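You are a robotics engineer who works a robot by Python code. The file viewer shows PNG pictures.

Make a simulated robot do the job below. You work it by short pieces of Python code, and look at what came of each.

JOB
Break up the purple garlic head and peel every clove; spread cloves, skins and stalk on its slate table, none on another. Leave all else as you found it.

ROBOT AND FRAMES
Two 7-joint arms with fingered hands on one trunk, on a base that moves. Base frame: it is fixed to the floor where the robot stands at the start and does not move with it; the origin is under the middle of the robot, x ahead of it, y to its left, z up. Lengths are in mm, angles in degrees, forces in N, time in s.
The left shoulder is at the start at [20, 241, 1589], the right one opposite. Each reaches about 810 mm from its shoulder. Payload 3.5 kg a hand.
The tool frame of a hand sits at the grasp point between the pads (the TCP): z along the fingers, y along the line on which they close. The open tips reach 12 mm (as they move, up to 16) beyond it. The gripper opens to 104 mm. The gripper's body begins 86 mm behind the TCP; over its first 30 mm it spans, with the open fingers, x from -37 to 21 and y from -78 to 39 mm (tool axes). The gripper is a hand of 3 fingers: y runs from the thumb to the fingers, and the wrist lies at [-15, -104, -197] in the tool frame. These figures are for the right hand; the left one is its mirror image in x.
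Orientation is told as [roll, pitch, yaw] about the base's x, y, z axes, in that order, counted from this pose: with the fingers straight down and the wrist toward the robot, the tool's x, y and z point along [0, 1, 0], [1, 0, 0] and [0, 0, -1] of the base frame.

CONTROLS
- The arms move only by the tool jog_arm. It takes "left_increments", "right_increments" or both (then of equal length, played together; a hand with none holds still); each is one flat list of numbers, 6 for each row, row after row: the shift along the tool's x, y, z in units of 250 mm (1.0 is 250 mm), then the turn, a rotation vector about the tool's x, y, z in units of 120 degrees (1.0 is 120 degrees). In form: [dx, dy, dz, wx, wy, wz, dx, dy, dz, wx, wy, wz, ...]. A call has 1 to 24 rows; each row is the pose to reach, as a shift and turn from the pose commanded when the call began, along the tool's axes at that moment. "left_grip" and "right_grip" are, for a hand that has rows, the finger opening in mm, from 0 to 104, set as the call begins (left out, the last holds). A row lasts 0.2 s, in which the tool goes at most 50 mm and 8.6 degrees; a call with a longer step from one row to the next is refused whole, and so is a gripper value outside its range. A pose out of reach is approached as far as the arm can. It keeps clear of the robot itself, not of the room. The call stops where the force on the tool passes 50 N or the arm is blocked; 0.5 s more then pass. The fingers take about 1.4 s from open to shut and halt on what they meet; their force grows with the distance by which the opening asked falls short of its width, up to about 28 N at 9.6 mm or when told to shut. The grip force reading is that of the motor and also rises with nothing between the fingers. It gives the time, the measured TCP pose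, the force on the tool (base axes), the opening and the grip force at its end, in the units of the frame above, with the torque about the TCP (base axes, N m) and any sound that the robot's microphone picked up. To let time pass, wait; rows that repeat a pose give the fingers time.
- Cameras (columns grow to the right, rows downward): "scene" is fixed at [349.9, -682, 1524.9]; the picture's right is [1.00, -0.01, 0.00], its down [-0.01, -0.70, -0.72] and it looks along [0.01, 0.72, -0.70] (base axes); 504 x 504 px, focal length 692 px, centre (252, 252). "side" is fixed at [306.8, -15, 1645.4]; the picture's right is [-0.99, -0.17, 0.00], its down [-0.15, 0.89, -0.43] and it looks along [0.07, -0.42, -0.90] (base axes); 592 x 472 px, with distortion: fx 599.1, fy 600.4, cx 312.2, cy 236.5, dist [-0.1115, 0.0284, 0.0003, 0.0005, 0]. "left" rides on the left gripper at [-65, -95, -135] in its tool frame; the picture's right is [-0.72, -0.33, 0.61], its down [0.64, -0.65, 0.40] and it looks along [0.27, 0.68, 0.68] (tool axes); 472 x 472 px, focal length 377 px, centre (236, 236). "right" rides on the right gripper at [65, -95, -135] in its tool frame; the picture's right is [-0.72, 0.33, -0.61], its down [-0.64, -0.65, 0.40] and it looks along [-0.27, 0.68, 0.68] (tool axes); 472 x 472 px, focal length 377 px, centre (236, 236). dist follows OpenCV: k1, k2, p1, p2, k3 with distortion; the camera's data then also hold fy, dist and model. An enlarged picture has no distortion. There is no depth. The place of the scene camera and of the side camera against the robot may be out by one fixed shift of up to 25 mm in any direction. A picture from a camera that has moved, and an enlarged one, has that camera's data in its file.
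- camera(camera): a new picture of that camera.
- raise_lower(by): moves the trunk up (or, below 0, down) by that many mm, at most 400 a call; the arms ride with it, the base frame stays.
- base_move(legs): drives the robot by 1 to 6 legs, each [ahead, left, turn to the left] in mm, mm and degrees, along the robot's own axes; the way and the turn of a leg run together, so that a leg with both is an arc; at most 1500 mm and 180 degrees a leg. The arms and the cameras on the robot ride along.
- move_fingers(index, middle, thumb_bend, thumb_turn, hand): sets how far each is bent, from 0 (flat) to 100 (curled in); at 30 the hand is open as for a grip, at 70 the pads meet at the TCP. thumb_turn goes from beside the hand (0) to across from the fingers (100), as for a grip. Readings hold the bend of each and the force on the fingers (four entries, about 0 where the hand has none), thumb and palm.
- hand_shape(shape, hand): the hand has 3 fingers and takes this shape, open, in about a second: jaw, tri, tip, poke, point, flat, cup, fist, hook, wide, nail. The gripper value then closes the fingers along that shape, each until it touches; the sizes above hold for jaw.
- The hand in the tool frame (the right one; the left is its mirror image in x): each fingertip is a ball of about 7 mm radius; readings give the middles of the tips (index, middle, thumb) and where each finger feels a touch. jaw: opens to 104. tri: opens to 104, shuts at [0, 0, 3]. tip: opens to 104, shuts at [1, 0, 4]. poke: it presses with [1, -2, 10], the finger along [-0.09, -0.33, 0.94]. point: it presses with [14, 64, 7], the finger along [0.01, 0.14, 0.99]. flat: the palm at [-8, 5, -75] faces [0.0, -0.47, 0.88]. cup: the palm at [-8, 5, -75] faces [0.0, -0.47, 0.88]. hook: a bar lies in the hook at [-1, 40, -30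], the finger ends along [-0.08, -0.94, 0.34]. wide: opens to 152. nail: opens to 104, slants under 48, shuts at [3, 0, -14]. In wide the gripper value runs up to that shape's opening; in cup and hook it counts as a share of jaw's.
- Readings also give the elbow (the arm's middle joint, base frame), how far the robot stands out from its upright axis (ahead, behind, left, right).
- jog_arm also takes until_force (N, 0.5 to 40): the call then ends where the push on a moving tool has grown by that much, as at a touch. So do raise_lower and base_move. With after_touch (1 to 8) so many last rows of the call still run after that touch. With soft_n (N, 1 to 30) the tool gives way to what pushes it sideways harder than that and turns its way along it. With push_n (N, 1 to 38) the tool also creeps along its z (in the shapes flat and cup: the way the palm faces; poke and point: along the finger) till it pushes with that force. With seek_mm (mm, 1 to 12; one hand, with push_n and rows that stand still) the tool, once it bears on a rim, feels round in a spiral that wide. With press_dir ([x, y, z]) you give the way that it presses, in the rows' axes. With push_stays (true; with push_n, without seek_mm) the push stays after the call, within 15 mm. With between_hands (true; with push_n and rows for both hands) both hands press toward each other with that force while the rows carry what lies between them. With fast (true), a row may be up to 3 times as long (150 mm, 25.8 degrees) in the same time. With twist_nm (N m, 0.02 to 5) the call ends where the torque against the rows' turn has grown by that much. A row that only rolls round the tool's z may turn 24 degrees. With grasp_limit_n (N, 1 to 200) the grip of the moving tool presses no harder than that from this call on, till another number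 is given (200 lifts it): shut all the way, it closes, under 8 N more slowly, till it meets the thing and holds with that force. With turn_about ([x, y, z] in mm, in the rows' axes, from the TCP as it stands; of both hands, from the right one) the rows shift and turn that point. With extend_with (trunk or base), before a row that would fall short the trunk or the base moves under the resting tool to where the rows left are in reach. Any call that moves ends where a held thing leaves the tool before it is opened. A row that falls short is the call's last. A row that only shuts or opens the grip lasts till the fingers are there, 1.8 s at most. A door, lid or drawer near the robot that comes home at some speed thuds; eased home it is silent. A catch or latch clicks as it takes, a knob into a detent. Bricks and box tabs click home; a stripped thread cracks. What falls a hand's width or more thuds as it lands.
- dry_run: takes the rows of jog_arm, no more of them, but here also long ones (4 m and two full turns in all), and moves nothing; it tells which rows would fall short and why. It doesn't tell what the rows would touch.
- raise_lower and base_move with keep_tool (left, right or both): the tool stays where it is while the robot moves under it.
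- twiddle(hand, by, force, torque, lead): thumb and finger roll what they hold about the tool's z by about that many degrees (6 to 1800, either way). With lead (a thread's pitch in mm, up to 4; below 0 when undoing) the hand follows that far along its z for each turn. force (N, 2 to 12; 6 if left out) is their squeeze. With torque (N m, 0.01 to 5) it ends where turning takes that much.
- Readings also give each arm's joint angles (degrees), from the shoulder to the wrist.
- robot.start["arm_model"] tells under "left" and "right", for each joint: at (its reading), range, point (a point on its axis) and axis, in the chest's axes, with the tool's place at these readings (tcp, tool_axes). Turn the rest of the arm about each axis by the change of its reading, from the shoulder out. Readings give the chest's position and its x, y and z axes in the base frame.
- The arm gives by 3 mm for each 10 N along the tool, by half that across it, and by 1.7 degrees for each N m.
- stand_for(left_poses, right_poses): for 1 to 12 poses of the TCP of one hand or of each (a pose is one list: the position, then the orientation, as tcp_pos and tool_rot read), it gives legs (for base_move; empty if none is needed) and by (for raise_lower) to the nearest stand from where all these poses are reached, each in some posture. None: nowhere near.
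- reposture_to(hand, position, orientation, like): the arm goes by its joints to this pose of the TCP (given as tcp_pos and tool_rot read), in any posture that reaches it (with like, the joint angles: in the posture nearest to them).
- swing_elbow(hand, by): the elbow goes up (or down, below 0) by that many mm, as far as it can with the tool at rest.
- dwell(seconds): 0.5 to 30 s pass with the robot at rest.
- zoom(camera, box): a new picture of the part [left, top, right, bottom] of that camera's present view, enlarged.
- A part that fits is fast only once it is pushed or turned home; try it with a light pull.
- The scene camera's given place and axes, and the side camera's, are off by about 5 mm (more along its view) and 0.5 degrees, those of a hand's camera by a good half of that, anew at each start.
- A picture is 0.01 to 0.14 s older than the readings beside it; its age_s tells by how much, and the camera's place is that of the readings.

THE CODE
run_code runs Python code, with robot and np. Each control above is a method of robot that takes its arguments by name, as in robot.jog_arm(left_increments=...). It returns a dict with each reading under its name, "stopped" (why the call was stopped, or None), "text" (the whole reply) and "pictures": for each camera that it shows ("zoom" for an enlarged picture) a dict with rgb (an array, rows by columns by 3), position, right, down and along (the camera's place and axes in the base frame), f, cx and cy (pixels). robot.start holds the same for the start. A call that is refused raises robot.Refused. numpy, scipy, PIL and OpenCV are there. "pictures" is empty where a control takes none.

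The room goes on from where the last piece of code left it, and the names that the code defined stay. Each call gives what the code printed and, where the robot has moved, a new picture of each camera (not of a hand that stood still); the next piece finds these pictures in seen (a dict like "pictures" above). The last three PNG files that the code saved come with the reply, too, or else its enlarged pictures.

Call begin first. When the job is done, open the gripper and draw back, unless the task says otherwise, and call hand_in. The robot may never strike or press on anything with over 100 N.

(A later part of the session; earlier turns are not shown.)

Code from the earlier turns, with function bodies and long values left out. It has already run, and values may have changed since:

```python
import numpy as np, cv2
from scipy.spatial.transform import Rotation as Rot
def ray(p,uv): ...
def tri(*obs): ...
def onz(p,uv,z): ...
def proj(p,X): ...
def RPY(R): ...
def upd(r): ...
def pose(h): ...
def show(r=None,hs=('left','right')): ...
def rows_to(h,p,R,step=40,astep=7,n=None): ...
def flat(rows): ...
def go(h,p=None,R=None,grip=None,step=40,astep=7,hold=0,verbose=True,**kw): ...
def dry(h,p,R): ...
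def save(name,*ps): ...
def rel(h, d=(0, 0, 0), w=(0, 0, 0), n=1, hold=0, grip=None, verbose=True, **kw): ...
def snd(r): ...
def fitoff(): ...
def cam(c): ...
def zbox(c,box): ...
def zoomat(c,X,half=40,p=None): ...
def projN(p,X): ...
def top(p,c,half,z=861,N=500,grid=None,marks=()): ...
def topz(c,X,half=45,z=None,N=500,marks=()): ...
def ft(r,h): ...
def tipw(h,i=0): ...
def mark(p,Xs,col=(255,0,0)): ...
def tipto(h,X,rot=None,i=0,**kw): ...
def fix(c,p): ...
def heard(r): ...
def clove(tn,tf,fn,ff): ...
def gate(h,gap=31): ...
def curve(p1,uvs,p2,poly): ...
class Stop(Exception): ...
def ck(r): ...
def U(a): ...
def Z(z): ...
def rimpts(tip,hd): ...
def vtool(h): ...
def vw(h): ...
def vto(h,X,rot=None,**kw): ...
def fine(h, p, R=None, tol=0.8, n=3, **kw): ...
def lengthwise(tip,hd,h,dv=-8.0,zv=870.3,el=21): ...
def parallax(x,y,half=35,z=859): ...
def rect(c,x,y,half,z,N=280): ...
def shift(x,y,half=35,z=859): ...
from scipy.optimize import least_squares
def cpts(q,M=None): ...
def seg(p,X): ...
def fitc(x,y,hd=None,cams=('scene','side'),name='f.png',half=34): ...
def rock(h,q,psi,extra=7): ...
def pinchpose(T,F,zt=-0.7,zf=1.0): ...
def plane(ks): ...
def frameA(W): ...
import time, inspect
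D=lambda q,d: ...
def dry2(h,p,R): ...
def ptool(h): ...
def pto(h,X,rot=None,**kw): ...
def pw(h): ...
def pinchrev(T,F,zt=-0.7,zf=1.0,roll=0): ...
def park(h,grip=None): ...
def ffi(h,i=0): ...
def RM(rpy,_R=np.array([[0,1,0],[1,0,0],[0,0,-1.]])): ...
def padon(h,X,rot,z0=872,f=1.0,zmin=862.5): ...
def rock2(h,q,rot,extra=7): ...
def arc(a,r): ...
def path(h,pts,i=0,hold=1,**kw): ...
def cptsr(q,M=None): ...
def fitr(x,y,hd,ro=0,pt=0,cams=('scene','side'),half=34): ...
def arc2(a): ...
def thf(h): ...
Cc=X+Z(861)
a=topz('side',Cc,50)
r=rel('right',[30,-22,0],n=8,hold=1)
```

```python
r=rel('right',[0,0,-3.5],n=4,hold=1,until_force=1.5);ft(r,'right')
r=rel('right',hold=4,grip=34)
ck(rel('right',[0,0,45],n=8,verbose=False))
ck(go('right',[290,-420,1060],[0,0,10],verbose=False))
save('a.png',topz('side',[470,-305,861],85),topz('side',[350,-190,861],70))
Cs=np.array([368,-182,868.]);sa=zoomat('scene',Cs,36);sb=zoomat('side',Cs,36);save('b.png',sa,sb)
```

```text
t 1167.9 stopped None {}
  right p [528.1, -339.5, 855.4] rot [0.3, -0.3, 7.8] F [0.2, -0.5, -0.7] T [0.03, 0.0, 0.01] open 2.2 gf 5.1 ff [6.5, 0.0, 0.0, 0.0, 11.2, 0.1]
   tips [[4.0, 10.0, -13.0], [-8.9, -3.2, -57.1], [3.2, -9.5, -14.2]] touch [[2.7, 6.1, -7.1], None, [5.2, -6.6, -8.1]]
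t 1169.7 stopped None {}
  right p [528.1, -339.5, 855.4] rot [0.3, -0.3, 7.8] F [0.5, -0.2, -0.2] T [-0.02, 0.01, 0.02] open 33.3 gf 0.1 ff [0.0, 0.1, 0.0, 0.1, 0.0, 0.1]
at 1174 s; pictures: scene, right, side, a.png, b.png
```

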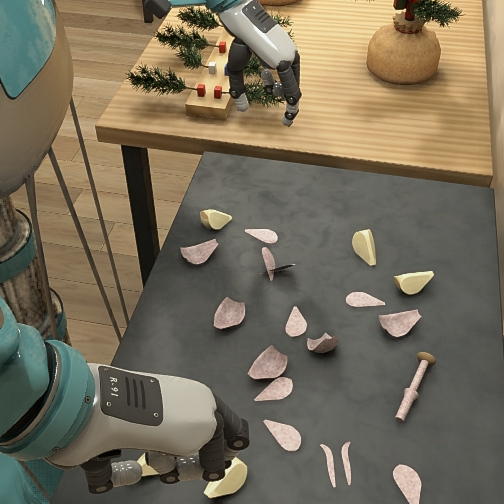

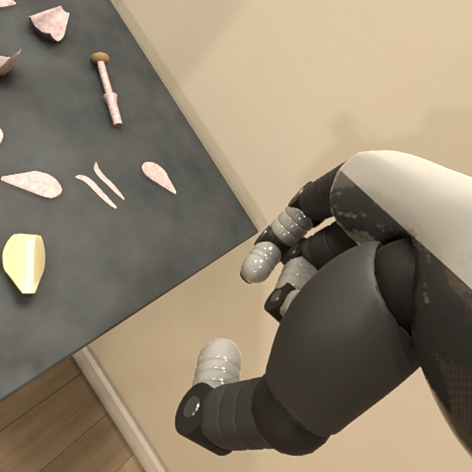

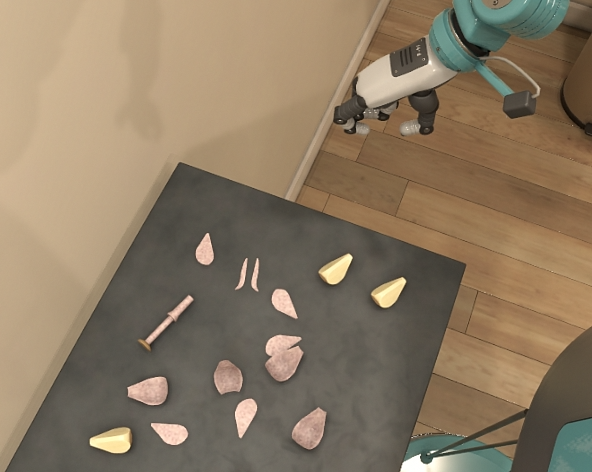

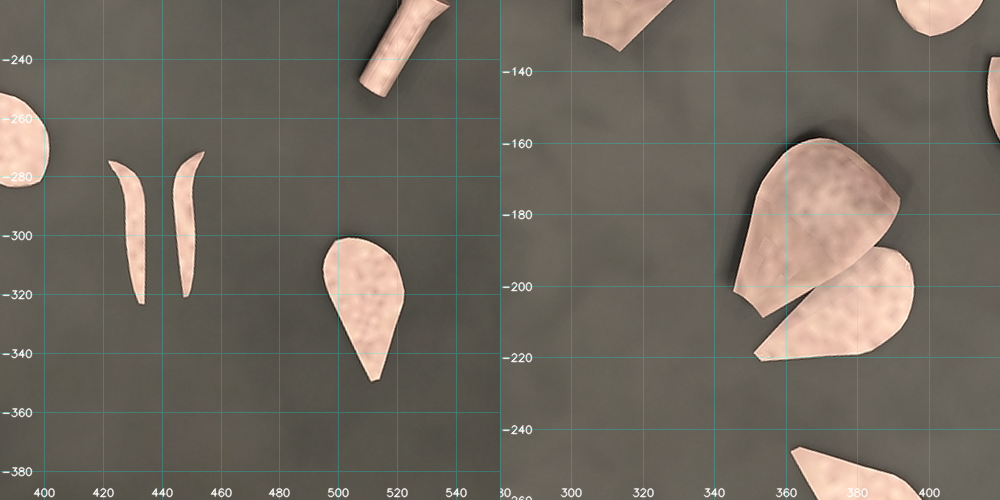

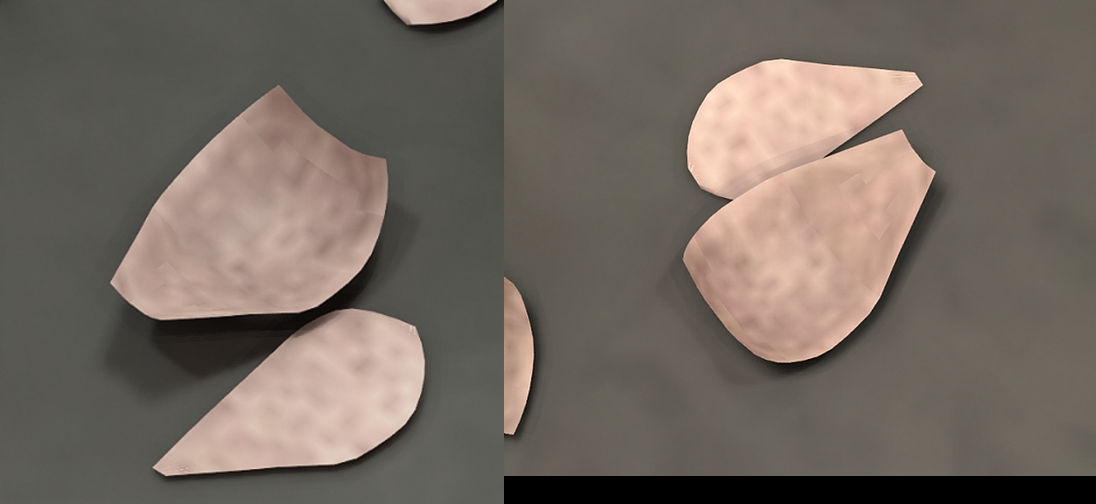

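```python
t1=tri((sa,(111,283)),(sb,(430,173)));t2=tri((sa,(160,320)),(sb,(399,130)));f2=tri((sa,(385,159)),(sb,(180,258)));f1=tri((sa,(279,86)),(sb,(245,348)))
print(t1,t2,f1,f2)
T=(t1[0]+t2[0])/2+Z(-2);F=(f1[0]+f2[0])/2+Z(-4)
G,R,th,ix=pinchpose(T,F,zt=0,zf=0);G=G+[1.5,1,0];print(T,F,G)
upd(robot.hand_shape(shape='tip',hand='right'))
ck(go('right',[330,-290,1000],R,grip=64,verbose=False))
ck(go('right',G+Z(50),R,verbose=False))
ck(go('right',G,R,step=5,hold=1,until_force=2));r=fine('right',G,tol=1,n=2)
C=(T+F)/2
r=rel('right',hold=3,grip=54,grasp_limit_n=2);ft(r,'right')
save('a.png',zoomat('scene',C,42),zoomat('right',C,110),zoomat('side',C,42))
```

```text
(array([ 344.4, -196.4,  880.2]), array([0.1, 0.1])) (array([ 352.1, -203.8,  880.4]), array([0.1, 0.1])) (array([ 373. , -156.6,  880.2]), array([0.5, 0.5])) (array([ 389.5, -171.6,  879.8]), array([0., 0.]))
[ 348.2 -200.1  878.3] [ 381.3 -164.1  876. ] [ 365.8 -181.6  880.8]
t 1181.1 stopped None {}
  right p [365.9, -182.0, 880.2] rot [0.1, 1.4, 47.3] F [-0.8, 0.3, 0.1] T [0.02, -0.02, -0.01] open 65.8 gf 0.1 ff [0.0, 0.0, 0.1, 0.1, 0.0, 0.0]
t 1181.1 stopped None {}
  right p [365.9, -182.0, 880.2] rot [0.1, 1.4, 47.3] F [-0.8, 0.3, 0.1] T [0.02, -0.02, -0.01] open 65.8 gf 0.1 ff [0.0, 0.0, 0.1, 0.1, 0.0, 0.0]
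t 1182.5 stopped None {}
  right p [365.9, -181.8, 880.4] rot [0.1, 1.3, 47.3] F [0.8, 0.4, -0.1] T [0.0, 0.01, 0.04] open 54.7 gf 0.0 ff [0.1, 0.0, 0.1, 0.0, 0.0, 0.1]
   tips [[0.3, 33.9, 4.2], [-9.5, -3.5, -46.8], [-0.1, -36.0, 3.0]] touch None
at 1183 s; pictures: scene, right, side, a.png
```

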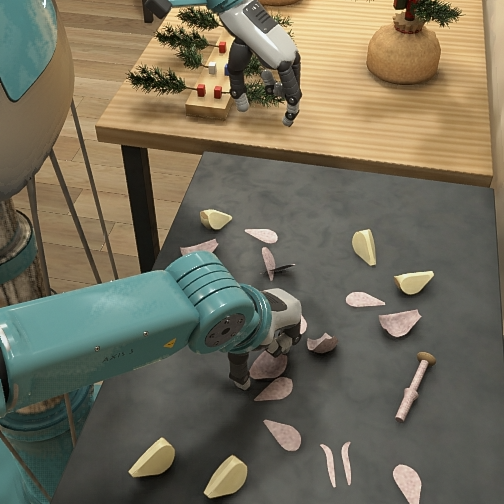

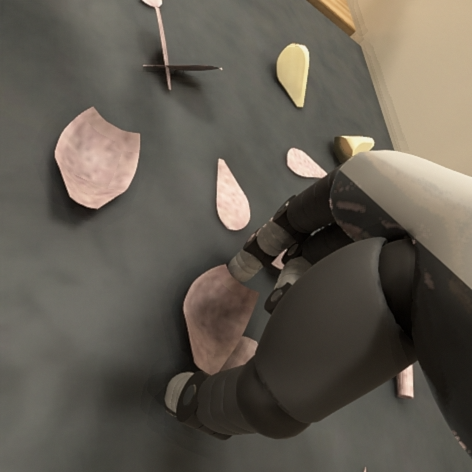

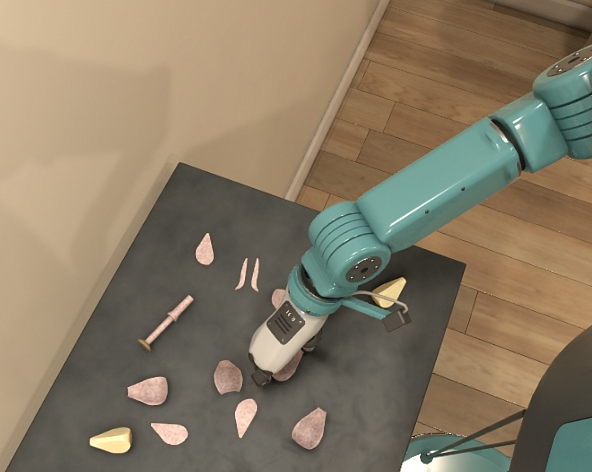

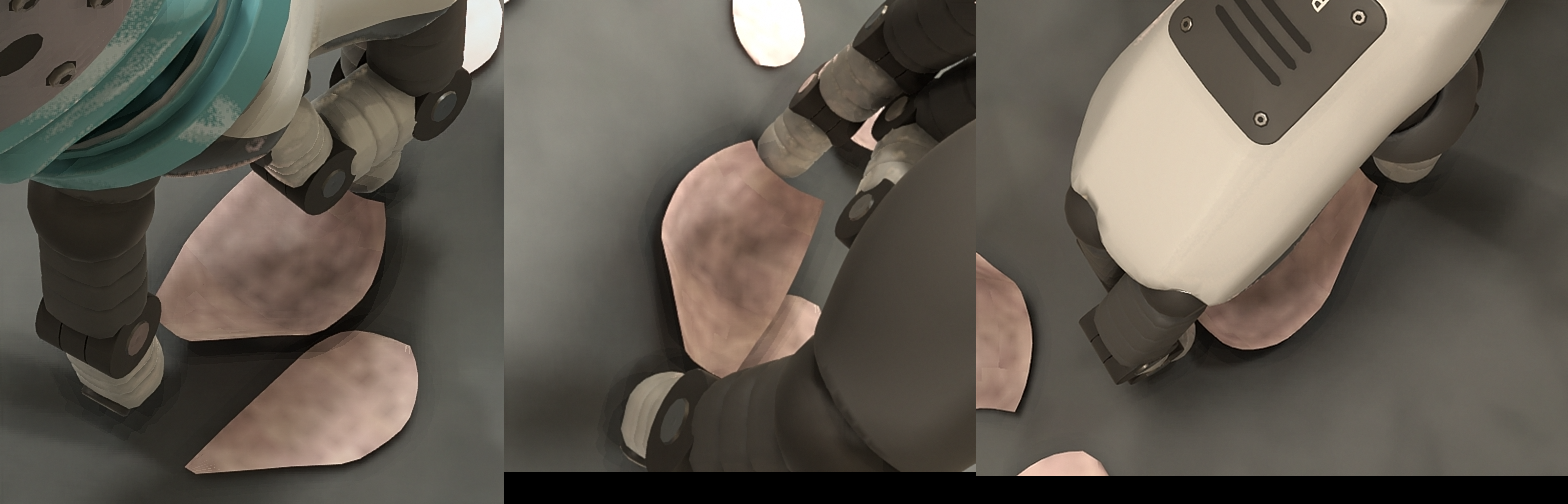

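```python
rel('right',[0.7,0.7,-3],n=2,hold=1,verbose=False)
r=rel('right',hold=5,grip=36,grasp_limit_n=2);ft(r,'right')
a=zoomat('right',C,110)
r=rel('right',[-14,8,1],n=4,hold=1);ft(r,'right')
save('a.png',a,zoomat('right',C+[-14,8,0],110),zoomat('scene',C+[-10,5,0],45))
```

```text
t 1185.3 stopped stopped in row 6 (right hand): the held thing left the tool; the commanded pose is now the measured one {}
  right p [366.1, -181.5, 877.4] rot [0.1, 1.3, 47.3] F [0.2, 0.2, 0.0] T [0.0, 0.01, -0.01] open 34.7 gf 1.9 ff [0.0, 0.1, 0.0, 0.0, 0.0, 0.1]
   tips [[-0.2, 22.9, 3.5], [-9.0, -4.3, -49.3], [-0.3, -25.2, 2.5]] touch None
t 1186.6 stopped None {}
  right p [350.6, -173.2, 879.7] rot [0.1, 1.4, 47.3] F [-0.7, 0.3, -0.1] T [0.01, 0.02, 0.01] open 37.0 gf 0.0 ff [0.1, 0.1, 0.0, 0.1, 0.0, 0.1]
   tips [[-1.1, 25.0, 4.1], [-8.9, -3.7, -47.5], [-0.2, -26.3, 3.2]] touch None
at 1187 s; pictures: scene, right, side, a.png
```

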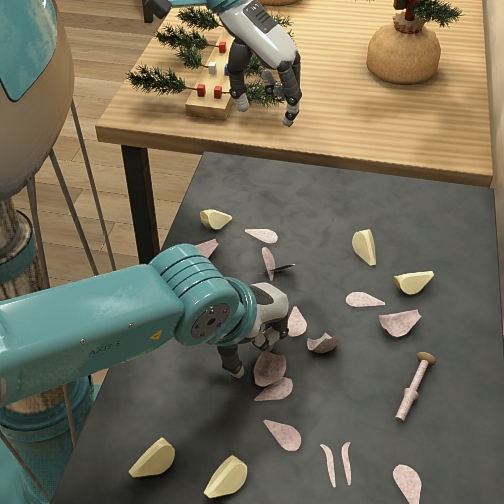

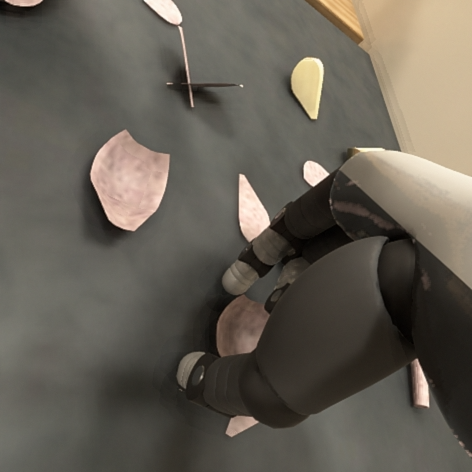

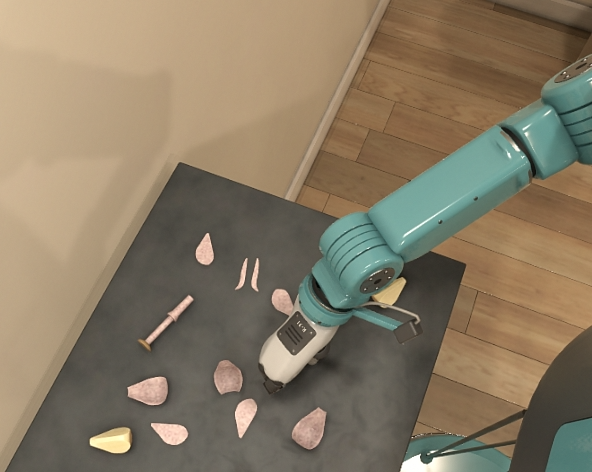

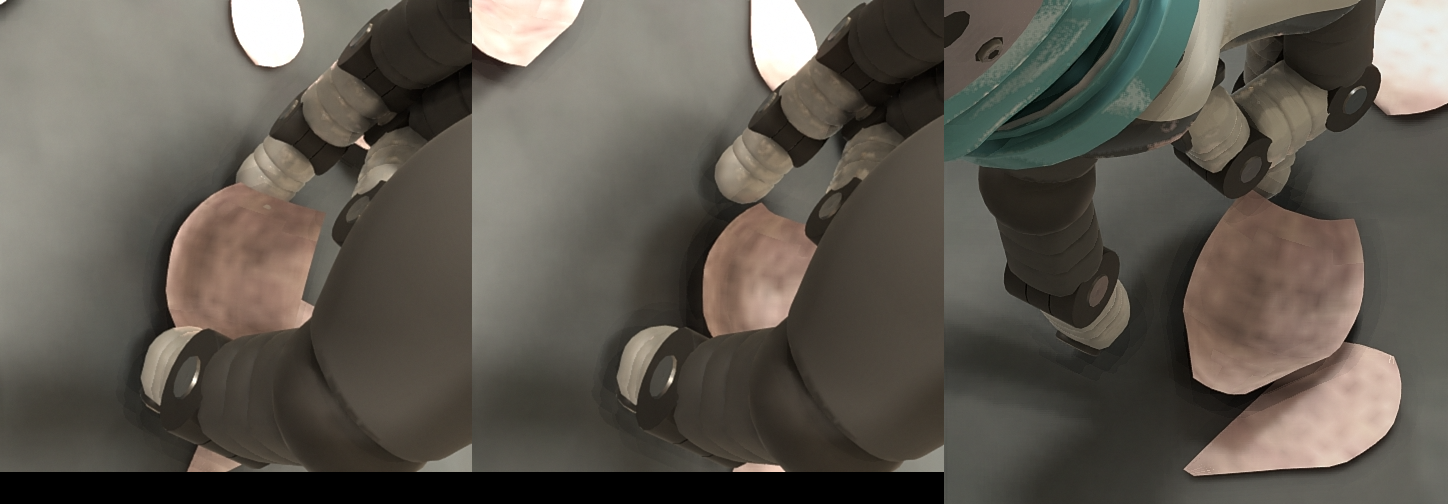

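```python
ck(rel('right',[-5,5,50],n=6,verbose=False))
ck(go('right',[270,-400,1070],[0,0,10],verbose=False))
Cs=np.array([368,-182,868.]);sa=zoomat('scene',Cs,36);sb=zoomat('side',Cs,36);save('b.png',sa,sb,top(sb,Cs,45,z=868))
```

```text
at 1190 s; pictures: scene, right, side, b.png
```

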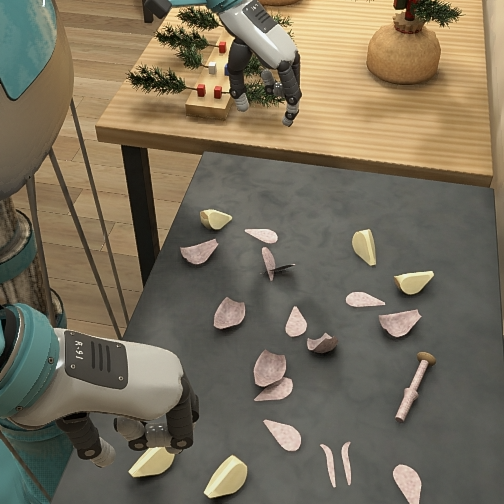

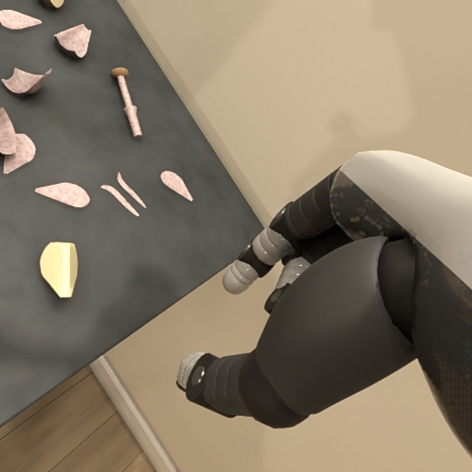

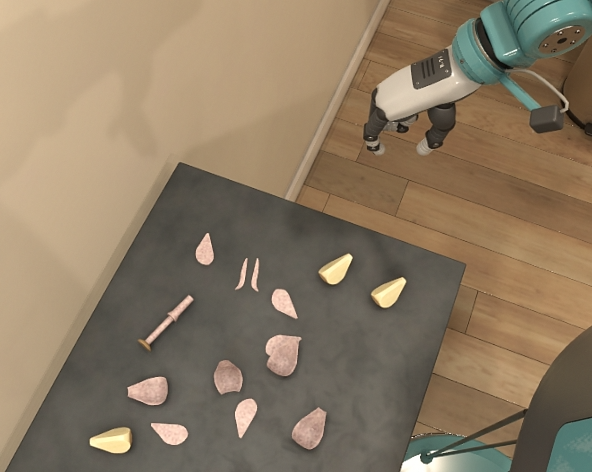

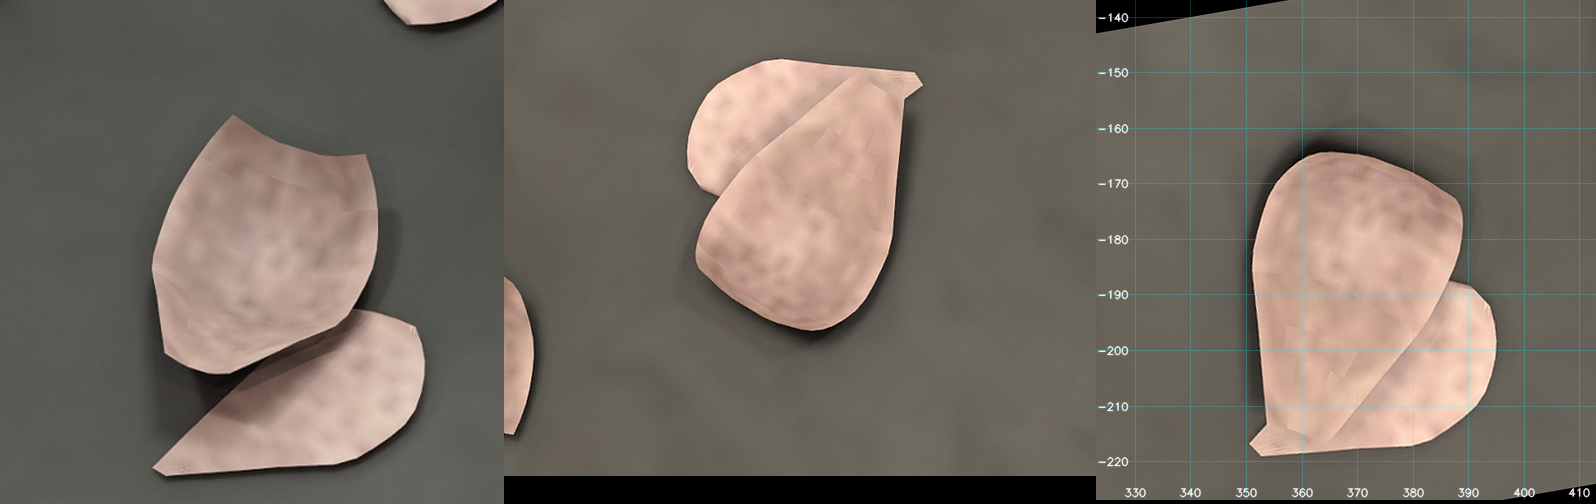

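```python
X=np.array([375.5,-168.5,0])+[1.5,1,0];rot=[0,0,70]
ck(go('right',[330,-290,1000],rot,grip=13,verbose=False));rel('right',hold=3,verbose=False)
ck(pto('right',X+Z(925),rot,verbose=False))
ck(pto('right',X+Z(890),rot,step=8,hold=1,until_force=2,verbose=False))
ck(pto('right',X+Z(872),rot,step=3,hold=1,until_force=2));print(tipw('right',0),tipw('right',2))
C=X+Z(870)
a=zoomat('right',C,100)
r=rel('right',hold=5,grip=0,grasp_limit_n=2.5);ft(r,'right')
save('a.png',a,zoomat('right',C,100),zoomat('scene',C,42))
```

```text
t 1198.1 stopped None {}
  right p [378.0, -168.8, 875.7] rot [0.1, 0.2, 70.0] F [-0.6, 0.4, 0.1] T [0.02, 0.0, 0.01] open 13.7 gf 0.1 ff [0.1, 0.0, 0.0, 0.0, 0.0, 0.1]
[ 381.5 -155.   871.7] [ 372.2 -182.7  872.6]
t 1199.8 stopped None {}
  right p [378.2, -168.6, 876.2] rot [0.0, 0.2, 70.0] F [0.2, 0.4, 0.0] T [-0.03, -0.01, 0.01] open 0.0 gf 2.4 ff [2.6, 0.0, 0.0, 0.0, 2.9, 0.0]
   tips [[1.2, 7.0, 4.1], [-9.0, -3.0, -50.7], [0.0, -5.4, 3.0]] touch [[1.1, 3.4, 0.1], None, [-0.3, -0.1, 5.9]]
at 1200 s; pictures: scene, right, side, a.png
```

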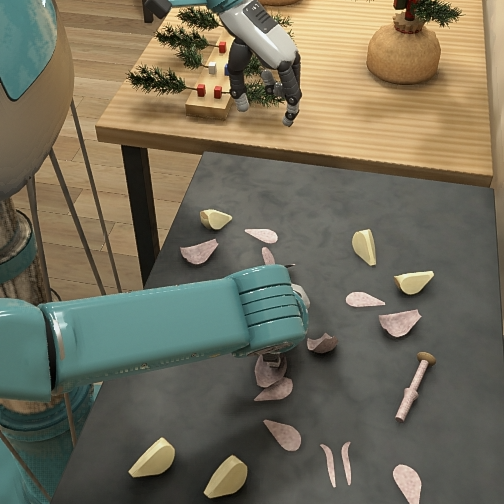

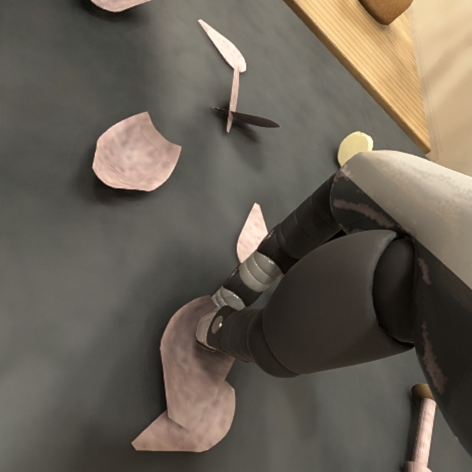

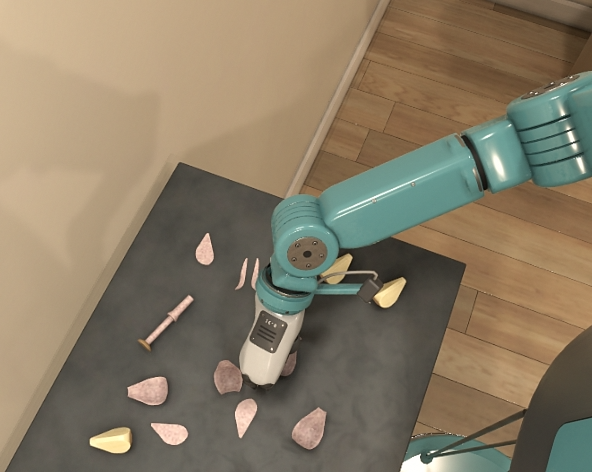

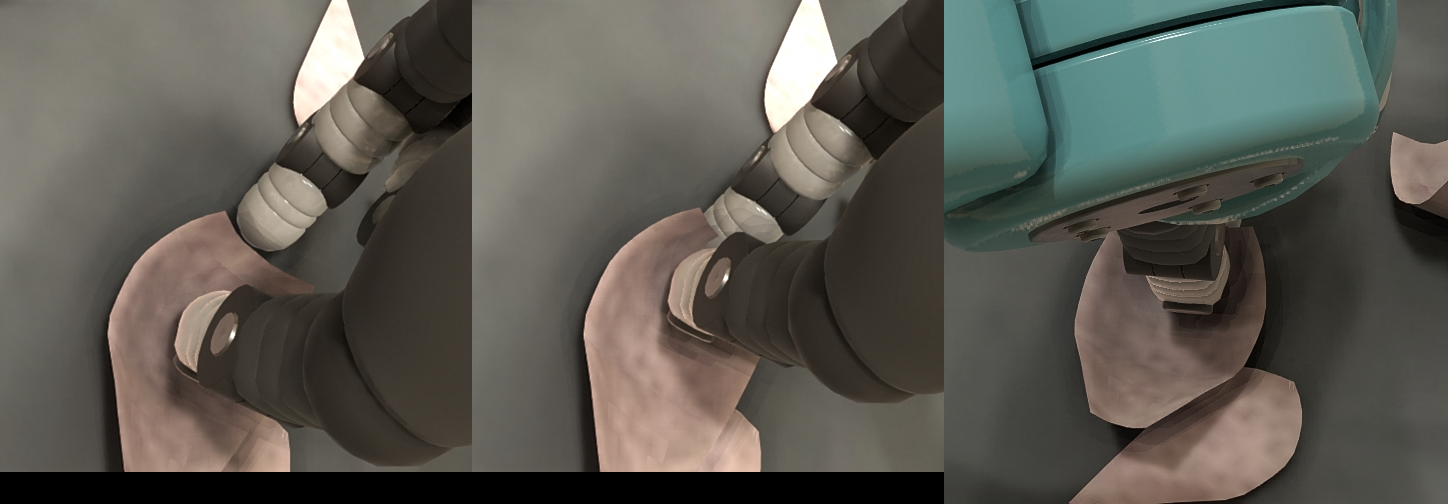

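```python
ck(rel('right',[0,0,6],n=3,verbose=False))
r=ck(rel('right',[-90,-12,0],n=10,hold=1));ft(r,'right')
a=zoomat('right',C+[-90,-12,5],120)
r=rel('right',[0,0,-5.5],n=5,hold=1,until_force=1.5)
r=rel('right',hold=4,grip=12)
ck(rel('right',[0,0,50],n=10,verbose=False))
ck(go('right',[270,-420,1070],[0,0,10],verbose=False))
save('a.png',a,topz('side',[330,-190,861],100))
Cx=np.array([380,-15,872.])
save('b.png',zoomat('scene',Cx,36),zoomat('left',Cx,75),zoomat('right',Cx,40))
```

```text
t 1203.1 stopped None {}
  right p [288.8, -180.8, 882.5] rot [0.0, 0.2, 70.0] F [-0.1, 0.5, 0.4] T [0.0, -0.02, 0.01] open 0.0 gf 2.2 ff [2.0, 0.0, 0.0, 0.0, 1.9, 0.1]
   tips [[1.2, 7.0, 4.1], [-9.0, -3.0, -50.7], [0.0, -5.4, 3.0]] touch [[0.6, 2.7, 3.8], None, [0.9, 1.4, 3.8]]
t 1204.5 stopped None {}
  right p [288.8, -180.7, 876.7] rot [0.0, 0.2, 70.0] F [-0.9, -0.3, 0.4] T [0.02, -0.01, 0.0] open 0.0 gf 2.9 ff [2.8, 0.0, 0.0, 0.0, 2.6, 0.1]
t 1206.5 stopped None {}
  right p [288.6, -180.8, 876.4] rot [0.0, 0.2, 70.0] F [-0.9, -0.3, 0.4] T [-0.01, 0.0, -0.01] open 10.8 gf 0.1 ff [0.0, 0.0, 0.0, 0.0, 0.0, 0.0]
at 1211 s; pictures: scene, right, side, a.png, b.png
```

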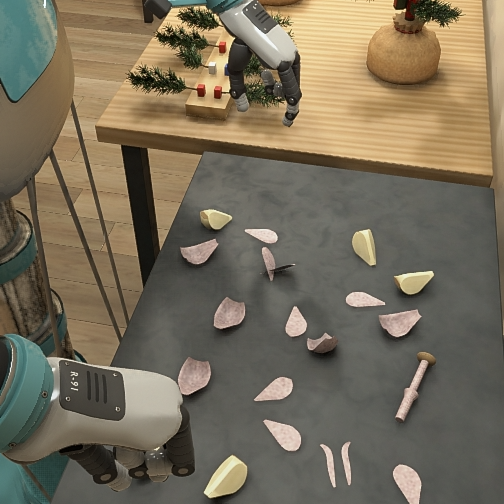

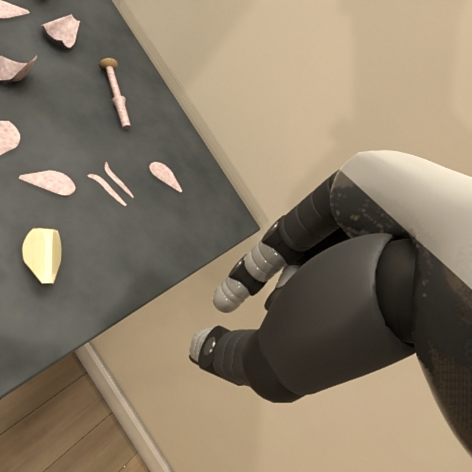

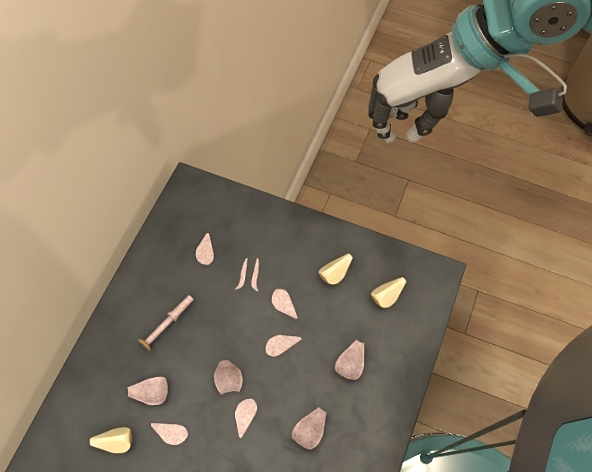

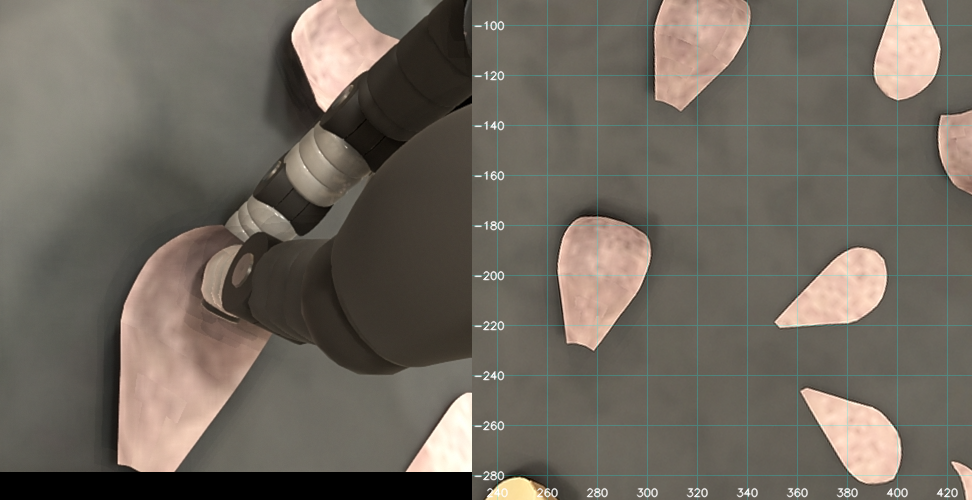

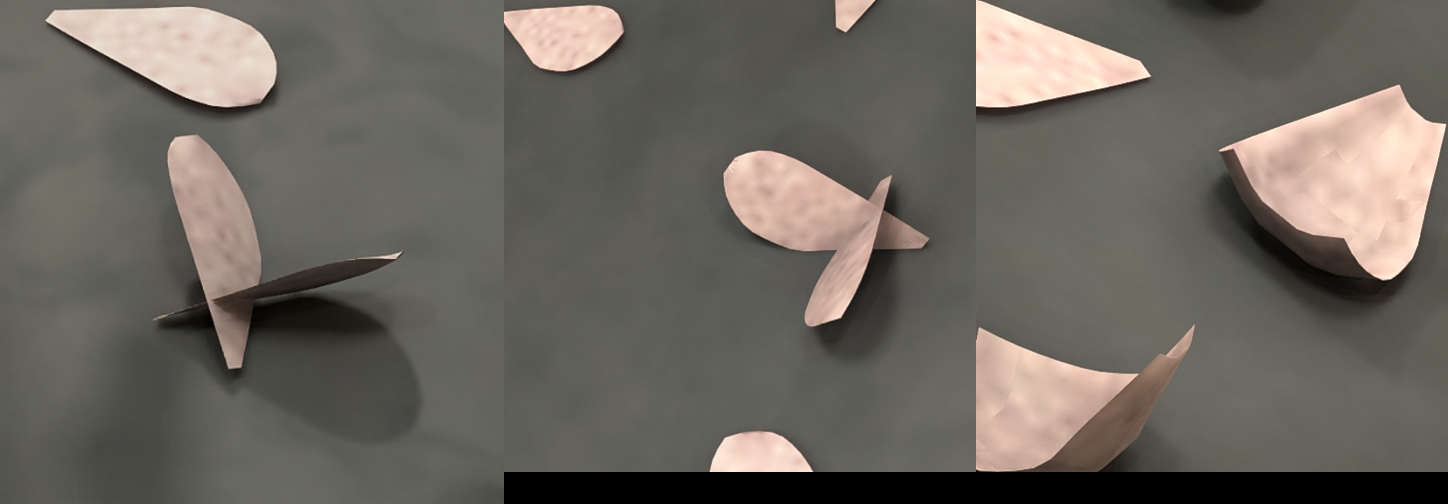

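```python
print(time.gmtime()[3:6])
Cx=np.array([382,-12,872.])
def lookpose(h,X,psi,dist=150,pitch=0,roll=0):
    # TCP pose such that X lies on the hand camera's axis at dist
    s=1 if h=='right' else -1
    Rm=RM([roll,pitch,psi]);c=np.array([65*s,-95,-135.]);al=np.array([-0.27*s,0.68,0.68]);off=np.array([0.72*s,-0.33,0.61])*0 
    return X-Rm@(c+al/np.linalg.norm(al)*dist),Rm
ck(go('left',[395,50,945],[0,0,-45],verbose=False))
ck(go('right',[400,-110,945],[0,0,45],verbose=False))
sa=zoomat('scene',Cx,36);sl=zoomat('left',Cx,100);sr=zoomat('right',Cx,100)
save('a.png',sa,sl,sr)
```

```text
(3, 35, 43)
at 1214 s; pictures: scene, right, left, side, a.png
```

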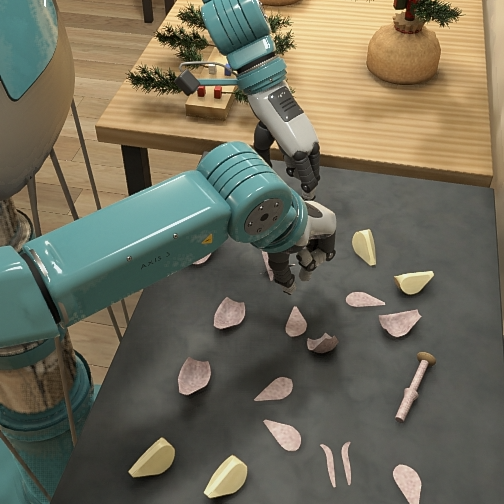

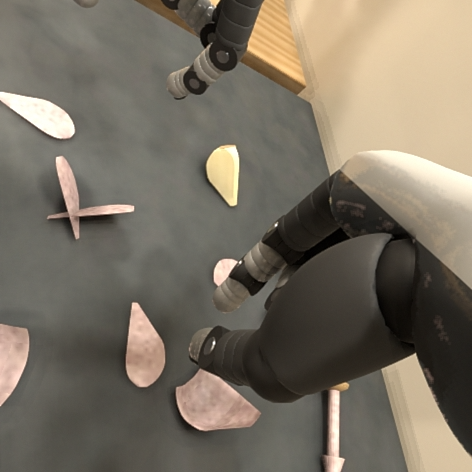

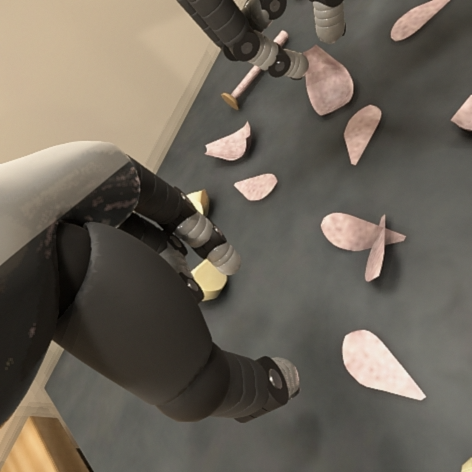

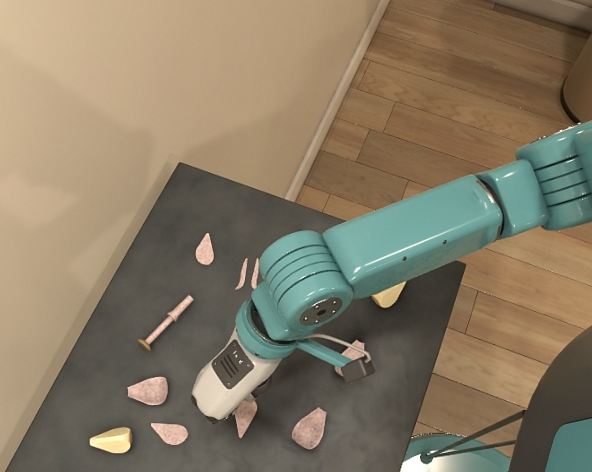

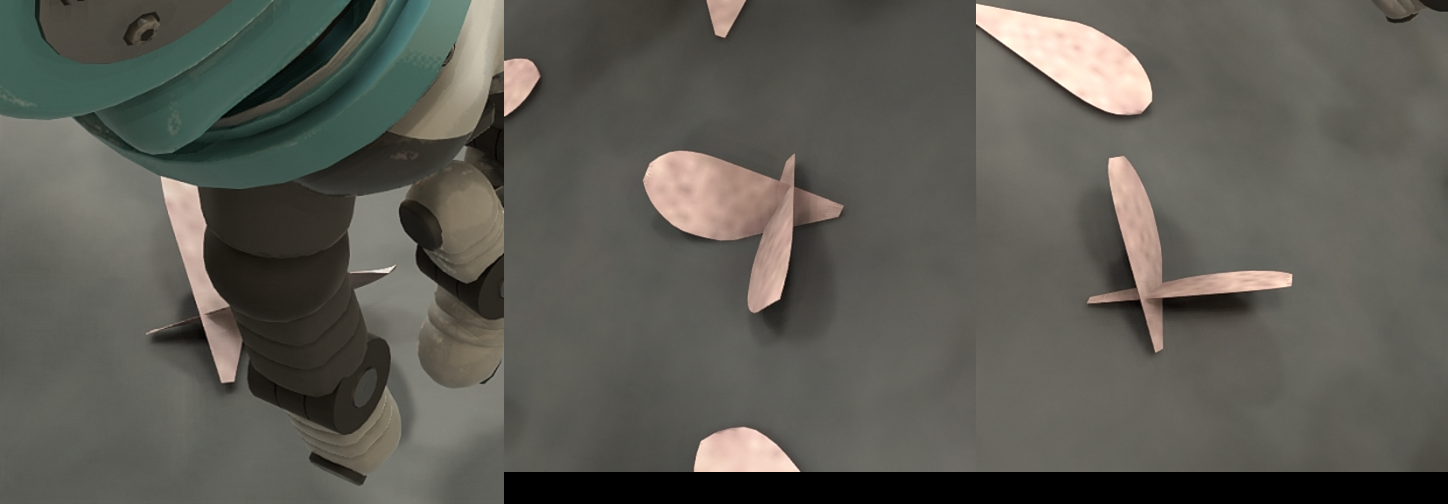

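```python
ck(go('right',[300,-300,1030],[0,0,20],verbose=False))
sa=zoomat('scene',Cx,36)
# outline from a flat plate
pz=zoomat('side',[378,-204,861],30);hull=seg(pz,np.array([378,-204,861.]));hull=cv2.approxPolyDP(hull.astype('f4')[:,None],1.2,True)[:,0]
W=np.array([onz(pz,uv,861) for uv in hull])[:,:2];c=W.mean(0)
i=np.argmax(np.linalg.norm(W-c,axis=1));j=np.argmax(np.linalg.norm(W-W[i],axis=1));ex=(W[j]-W[i])/np.linalg.norm(W[j]-W[i])
OUT=np.stack([(W-W[i])@ex,(W-W[i])@np.array([-ex[1],ex[0]])],-1);print(OUT.round(1).tolist())
def pmask(p,X):
    I=cv2.GaussianBlur(p['rgb'].astype('f4'),(0,0),1.0)
    m=(I[...,0]-I[...,1]>7+0.03*I[...,0]).astype('u1')
    n,L,st,ce=cv2.connectedComponentsWithStats(m);u=np.array(proj(p,X))
    k=min([i for i in range(1,n) if st[i,4]>1200],key=lambda i:np.linalg.norm(ce[i]-u));return (L==k)
Pt=tri((sa,(146,334)),(sl,(339,208)),(sr,(112,300)));Qt=tri((sa,(228,382)),(sl,(289,155)),(sr,(182,351)))
Pe=tri((sa,(396,266)),(sl,(140,180)),(sr,(316,280)));Qe=tri((sa,(180,149)),(sl,(256,313)),(sr,(142,157)))
print(Pt,Qt,Pe,Qe)
save('a.png',sa,sl,sr)
```

```text
[[0.0, 0.0], [0.3, 0.8], [19.0, 6.4], [31.7, 9.9], [38.5, 10.7], [40.9, 10.5], [44.5, 9.2], [47.1, 7.3], [49.3, 5.0], [50.6, 0.0], [48.5, -6.1], [46.2, -9.3], [42.7, -12.6], [38.6, -14.8], [35.7, -15.3], [30.0, -15.8], [26.7, -15.3], [24.2, -14.3], [0.9, -2.6]]
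(array([360.3, -24.7, 862.2]), array([1.3, 0.7, 1.9])) (array([375. , -39.6, 864. ]), array([1.8, 0.6, 2.3])) (array([407.7, -25.4, 880.3]), array([1.6, 1.4, 2.4])) (array([368.4,   9.7, 877.9]), array([1.2, 2.2, 2.4]))
at 1216 s; pictures: scene, right, side, a.png
```

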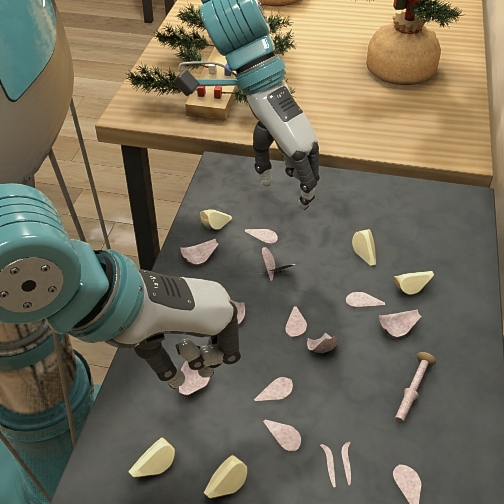

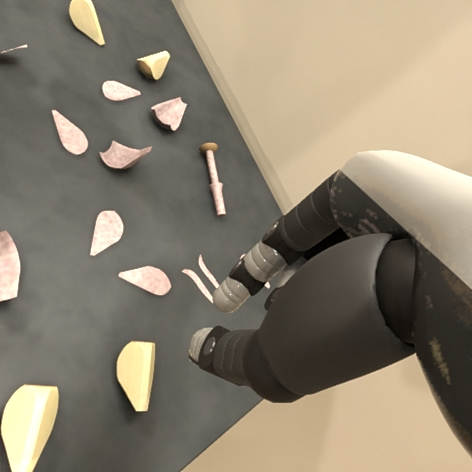

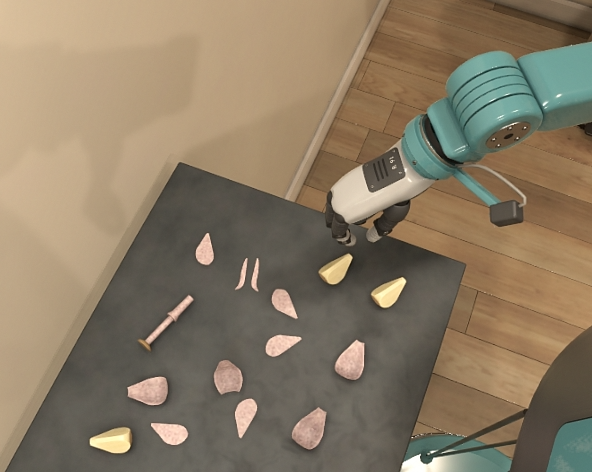

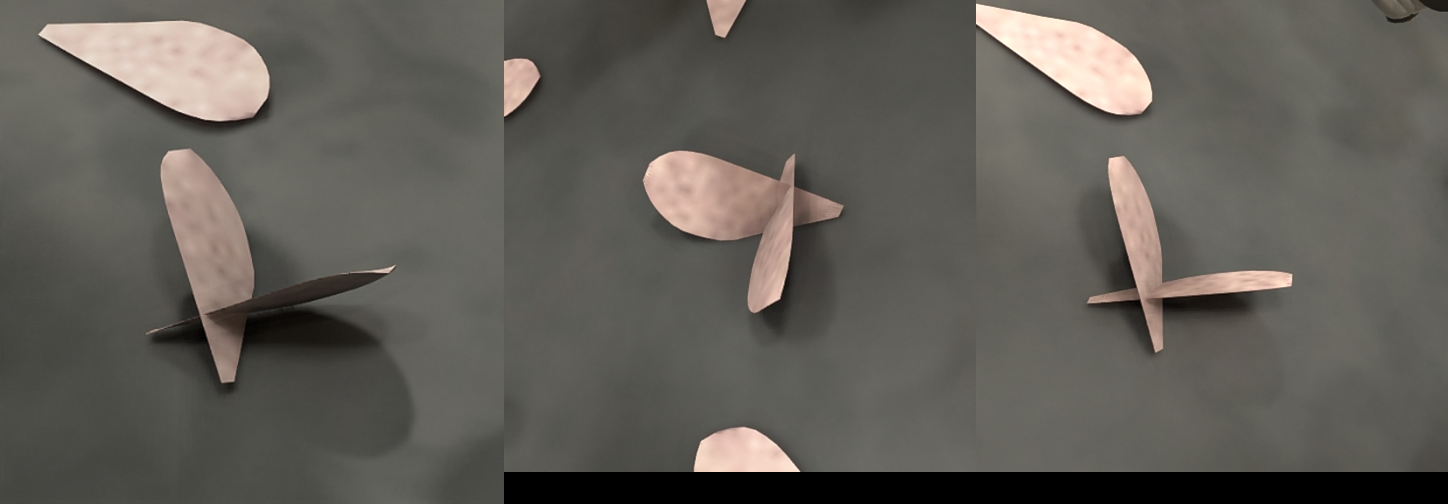

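```python
def sdpoly(P,poly):
    a=poly;b=np.roll(poly,-1,0);ab=b-a
    ap=P[:,None]-a[None];t=np.clip((ap*ab).sum(-1)/((ab*ab).sum(-1)+1e-9),0,1)
    d=np.linalg.norm(ap-t[...,None]*ab,axis=-1).min(1)
    cr=ab[None,:,0]*ap[...,1]-ab[None,:,1]*ap[...,0]
    c1=(a[None,:,1]>P[:,None,1])!=(b[None,:,1]>P[:,None,1])
    xi=a[None,:,0]+(P[:,None,1]-a[None,:,1])*ab[None,:,0]/(ab[None,:,1]+1e-12)
    ins=((c1&(P[:,None,0]<xi)).sum(1)%2)==1
    return np.where(ins,-d,d)
def plate3(q6):
    Rm=Rot.from_rotvec(q6[3:]).as_matrix();return q6[:3]+OUT@Rm[:,:2].T,Rm
def init6(t,e,ro):
    x=(e-t)/np.linalg.norm(e-t);y=np.array([0,0,1.])-x*x[2];y/=np.linalg.norm(y)
    Rm=Rot.from_rotvec(x*np.radians(ro)).as_matrix()@np.stack([x,y,np.cross(x,y)],1);return np.r_[t,Rot.from_matrix(Rm).as_rotvec()]
def fitpair(ps,X,inits,name='f.png'):
    cs=[]
    for p in ps:
        m=pmask(p,X);c=max(cv2.findContours(m.astype('u1'),cv2.RETR_EXTERNAL,cv2.CHAIN_APPROX_NONE)[0],key=len)[:,0]+.5;cs.append(c[::max(1,len(c)//110)].astype(float))
    sc=[p['f']/np.linalg.norm(p['position']-X) for p in ps]
    def polys(q,k):
        off=q[12+2*(k-1):14+2*(k-1)]*sc[k] if k else 0
        return [np.stack(projN(ps[k],plate3(q[6*j:6*j+6])[0]),-1)+off for j in(0,1)]
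    def res(q):
        o=[]
        for k,c in enumerate(cs):
            a,b=polys(q,k);o.append(np.minimum(sdpoly(c,a),sdpoly(c,b))/sc[k])
        return np.concatenate(o+[q[12:]*0.5])
    best=min((least_squares(res,np.r_[i0,np.zeros(2*(len(ps)-1))],loss='soft_l1',f_scale=.5,x_scale=np.r_[([1]*3+[.03]*3)*2,[1]*(2*len(ps)-2)],max_nfev=40) for i0 in inits),key=lambda o:o.cost)
    q=best.x;print('rms',np.sqrt(np.mean(best.fun**2)).round(2),'offs',q[12:])
    ims=[]
    for k,p in enumerate(ps):
        im=np.ascontiguousarray(p['rgb']).copy()
        for pl,col in zip(polys(q,k),((0,255,0),(0,128,255))):cv2.polylines(im,[pl.round().astype('i4')],True,col,1)
        ims.append(im)
    save(name,*ims);descr(q);return q
def descr(q):
    (W1,R1),(W2,R2)=plate3(q[:6]),plate3(q[6:12])
    s=np.cross(R1[:,2],R2[:,2]);s/=np.linalg.norm(s);s*=np.sign(s[2])
    for nm,q6,Wp,Rp,qo,Ro in(('P',q[:6],W1,R1,q[6:12],R2),('Q',q[6:12],W2,R2,q[:6],R1)):
        d=((qo[:3]-q6[:3])@Ro[:,2])/(Rp[:,0]@Ro[:,2])
        print(nm,'tip',q6[:3],'ex',Rp[:,0].round(2).tolist(),'ey',Rp[:,1].round(2).tolist(),'n',Rp[:,2].round(2).tolist(),'zmin %.1f zmax %.1f'%(Wp[:,2].min(),Wp[:,2].max()),'cross at %.1f'%d,q6[:3]+d*Rp[:,0],'seam in plate',(Rp.T@s).round(2).tolist())
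    print('seam dir',s.round(2).tolist(),'angle',np.degrees(np.arccos(abs(R1[:,2]@R2[:,2]))))
inits=[np.r_[init6(Pt[0],Pe[0],a),init6(Qt[0],Qe[0],b)] for a in(30,210) for b in(-20,160)]
qp=fitpair([sa,sl,sr],Cx,inits)
```

```text
rms 2.52 offs [ 1.5 18.5 -7.2 -0.6]
P tip [358.2 -35.3 878. ] ex [0.92, -0.02, 0.39] ey [-0.33, -0.59, 0.74] n [0.21, -0.81, -0.55] zmin 876.5 zmax 902.2 cross at 14.2 [371.2 -35.6 883.6] seam in plate [0.25, 0.97, -0.0]
Q tip [372.9 -50.1 878.8] ex [-0.1, 0.97, 0.24] ey [0.13, 0.25, -0.96] n [-0.99, -0.06, -0.15] zmin 877.1 zmax 902.3 cross at 15.6 [371.3 -35.  882.6] seam in plate [-0.35, -0.94, 0.0]
seam dir [-0.09, -0.58, 0.81] angle 85.66896646199447
at 1216 s; pictures: f.png
```

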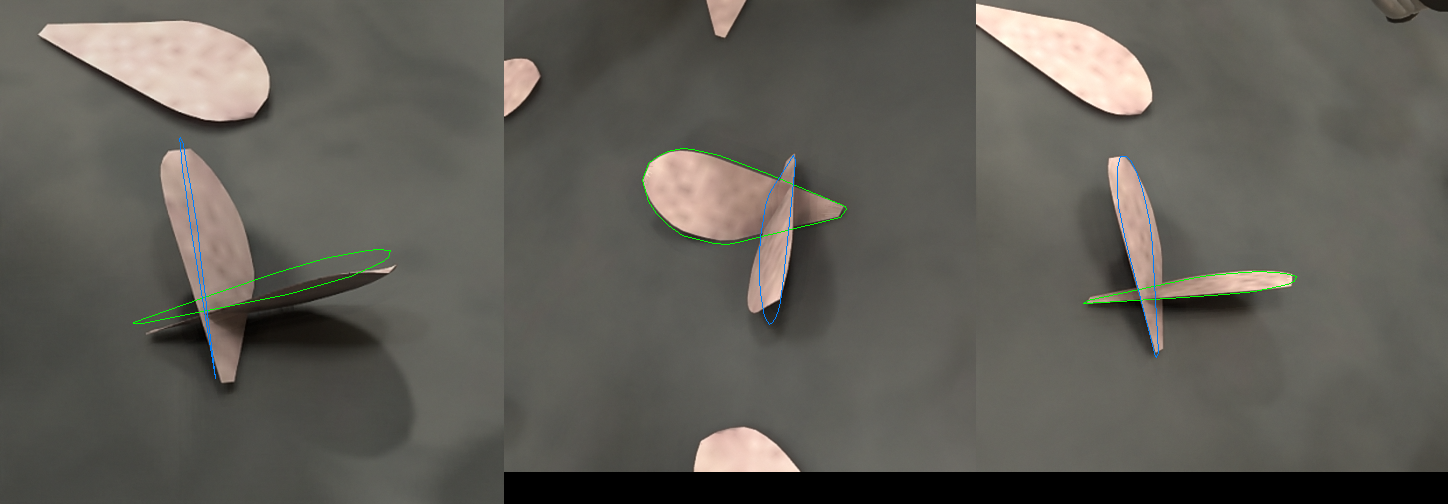

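```python
def pmask(p,X,thr=0.075):
    I=cv2.GaussianBlur(p['rgb'].astype('f4'),(0,0),1.0)
    k=(I[...,0]-I[...,1])/(I[...,0]+12);m=(k>np.median(k)+thr).astype('u1')
    m=cv2.morphologyEx(m,cv2.MORPH_CLOSE,np.ones((3,3)))
    n,L,st,ce=cv2.connectedComponentsWithStats(m);u=np.array(proj(p,X))
    k=min([i for i in range(1,n) if st[i,4]>1200],key=lambda i:np.linalg.norm(ce[i]-u));return (L==k)
src=inspect.getsource(fitpair).replace("[q[12:]*0.5]","[np.zeros(0)]").replace("best=min((least_squares(res,","res2=lambda q:np.r_[res(q),np.repeat(q[12:]*0.3,12)]\n    best=min((least_squares(res2,")
exec(src)
qp=fitpair([sa,sl,sr],Cx,inits)
save('m.png',*[np.repeat(pmask(p,Cx)[...,None]*255,3,2) for p in(sa,sl,sr)])
```

```text
rms 2.12 offs [-1.8  1.5 -0.6  2.1]
P tip [359.8 -25.7 862. ] ex [0.92, -0.0, 0.39] ey [-0.31, -0.63, 0.71] n [0.25, -0.78, -0.58] zmin 860.6 zmax 886.1 cross at 14.0 [372.7 -25.8 867.6] seam in plate [0.43, 0.9, 0.0]
Q tip [374.8 -38.2 861.7] ex [-0.15, 0.93, 0.35] ey [-0.08, 0.34, -0.94] n [-0.99, -0.17, 0.02] zmin 861.0 zmax 888.9 cross at 14.2 [372.6 -25.1 866.6] seam in plate [-0.27, -0.96, 0.0]
seam dir [0.11, -0.57, 0.81] angle 83.00005441790593
at 1216 s; pictures: f.png, m.png
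```

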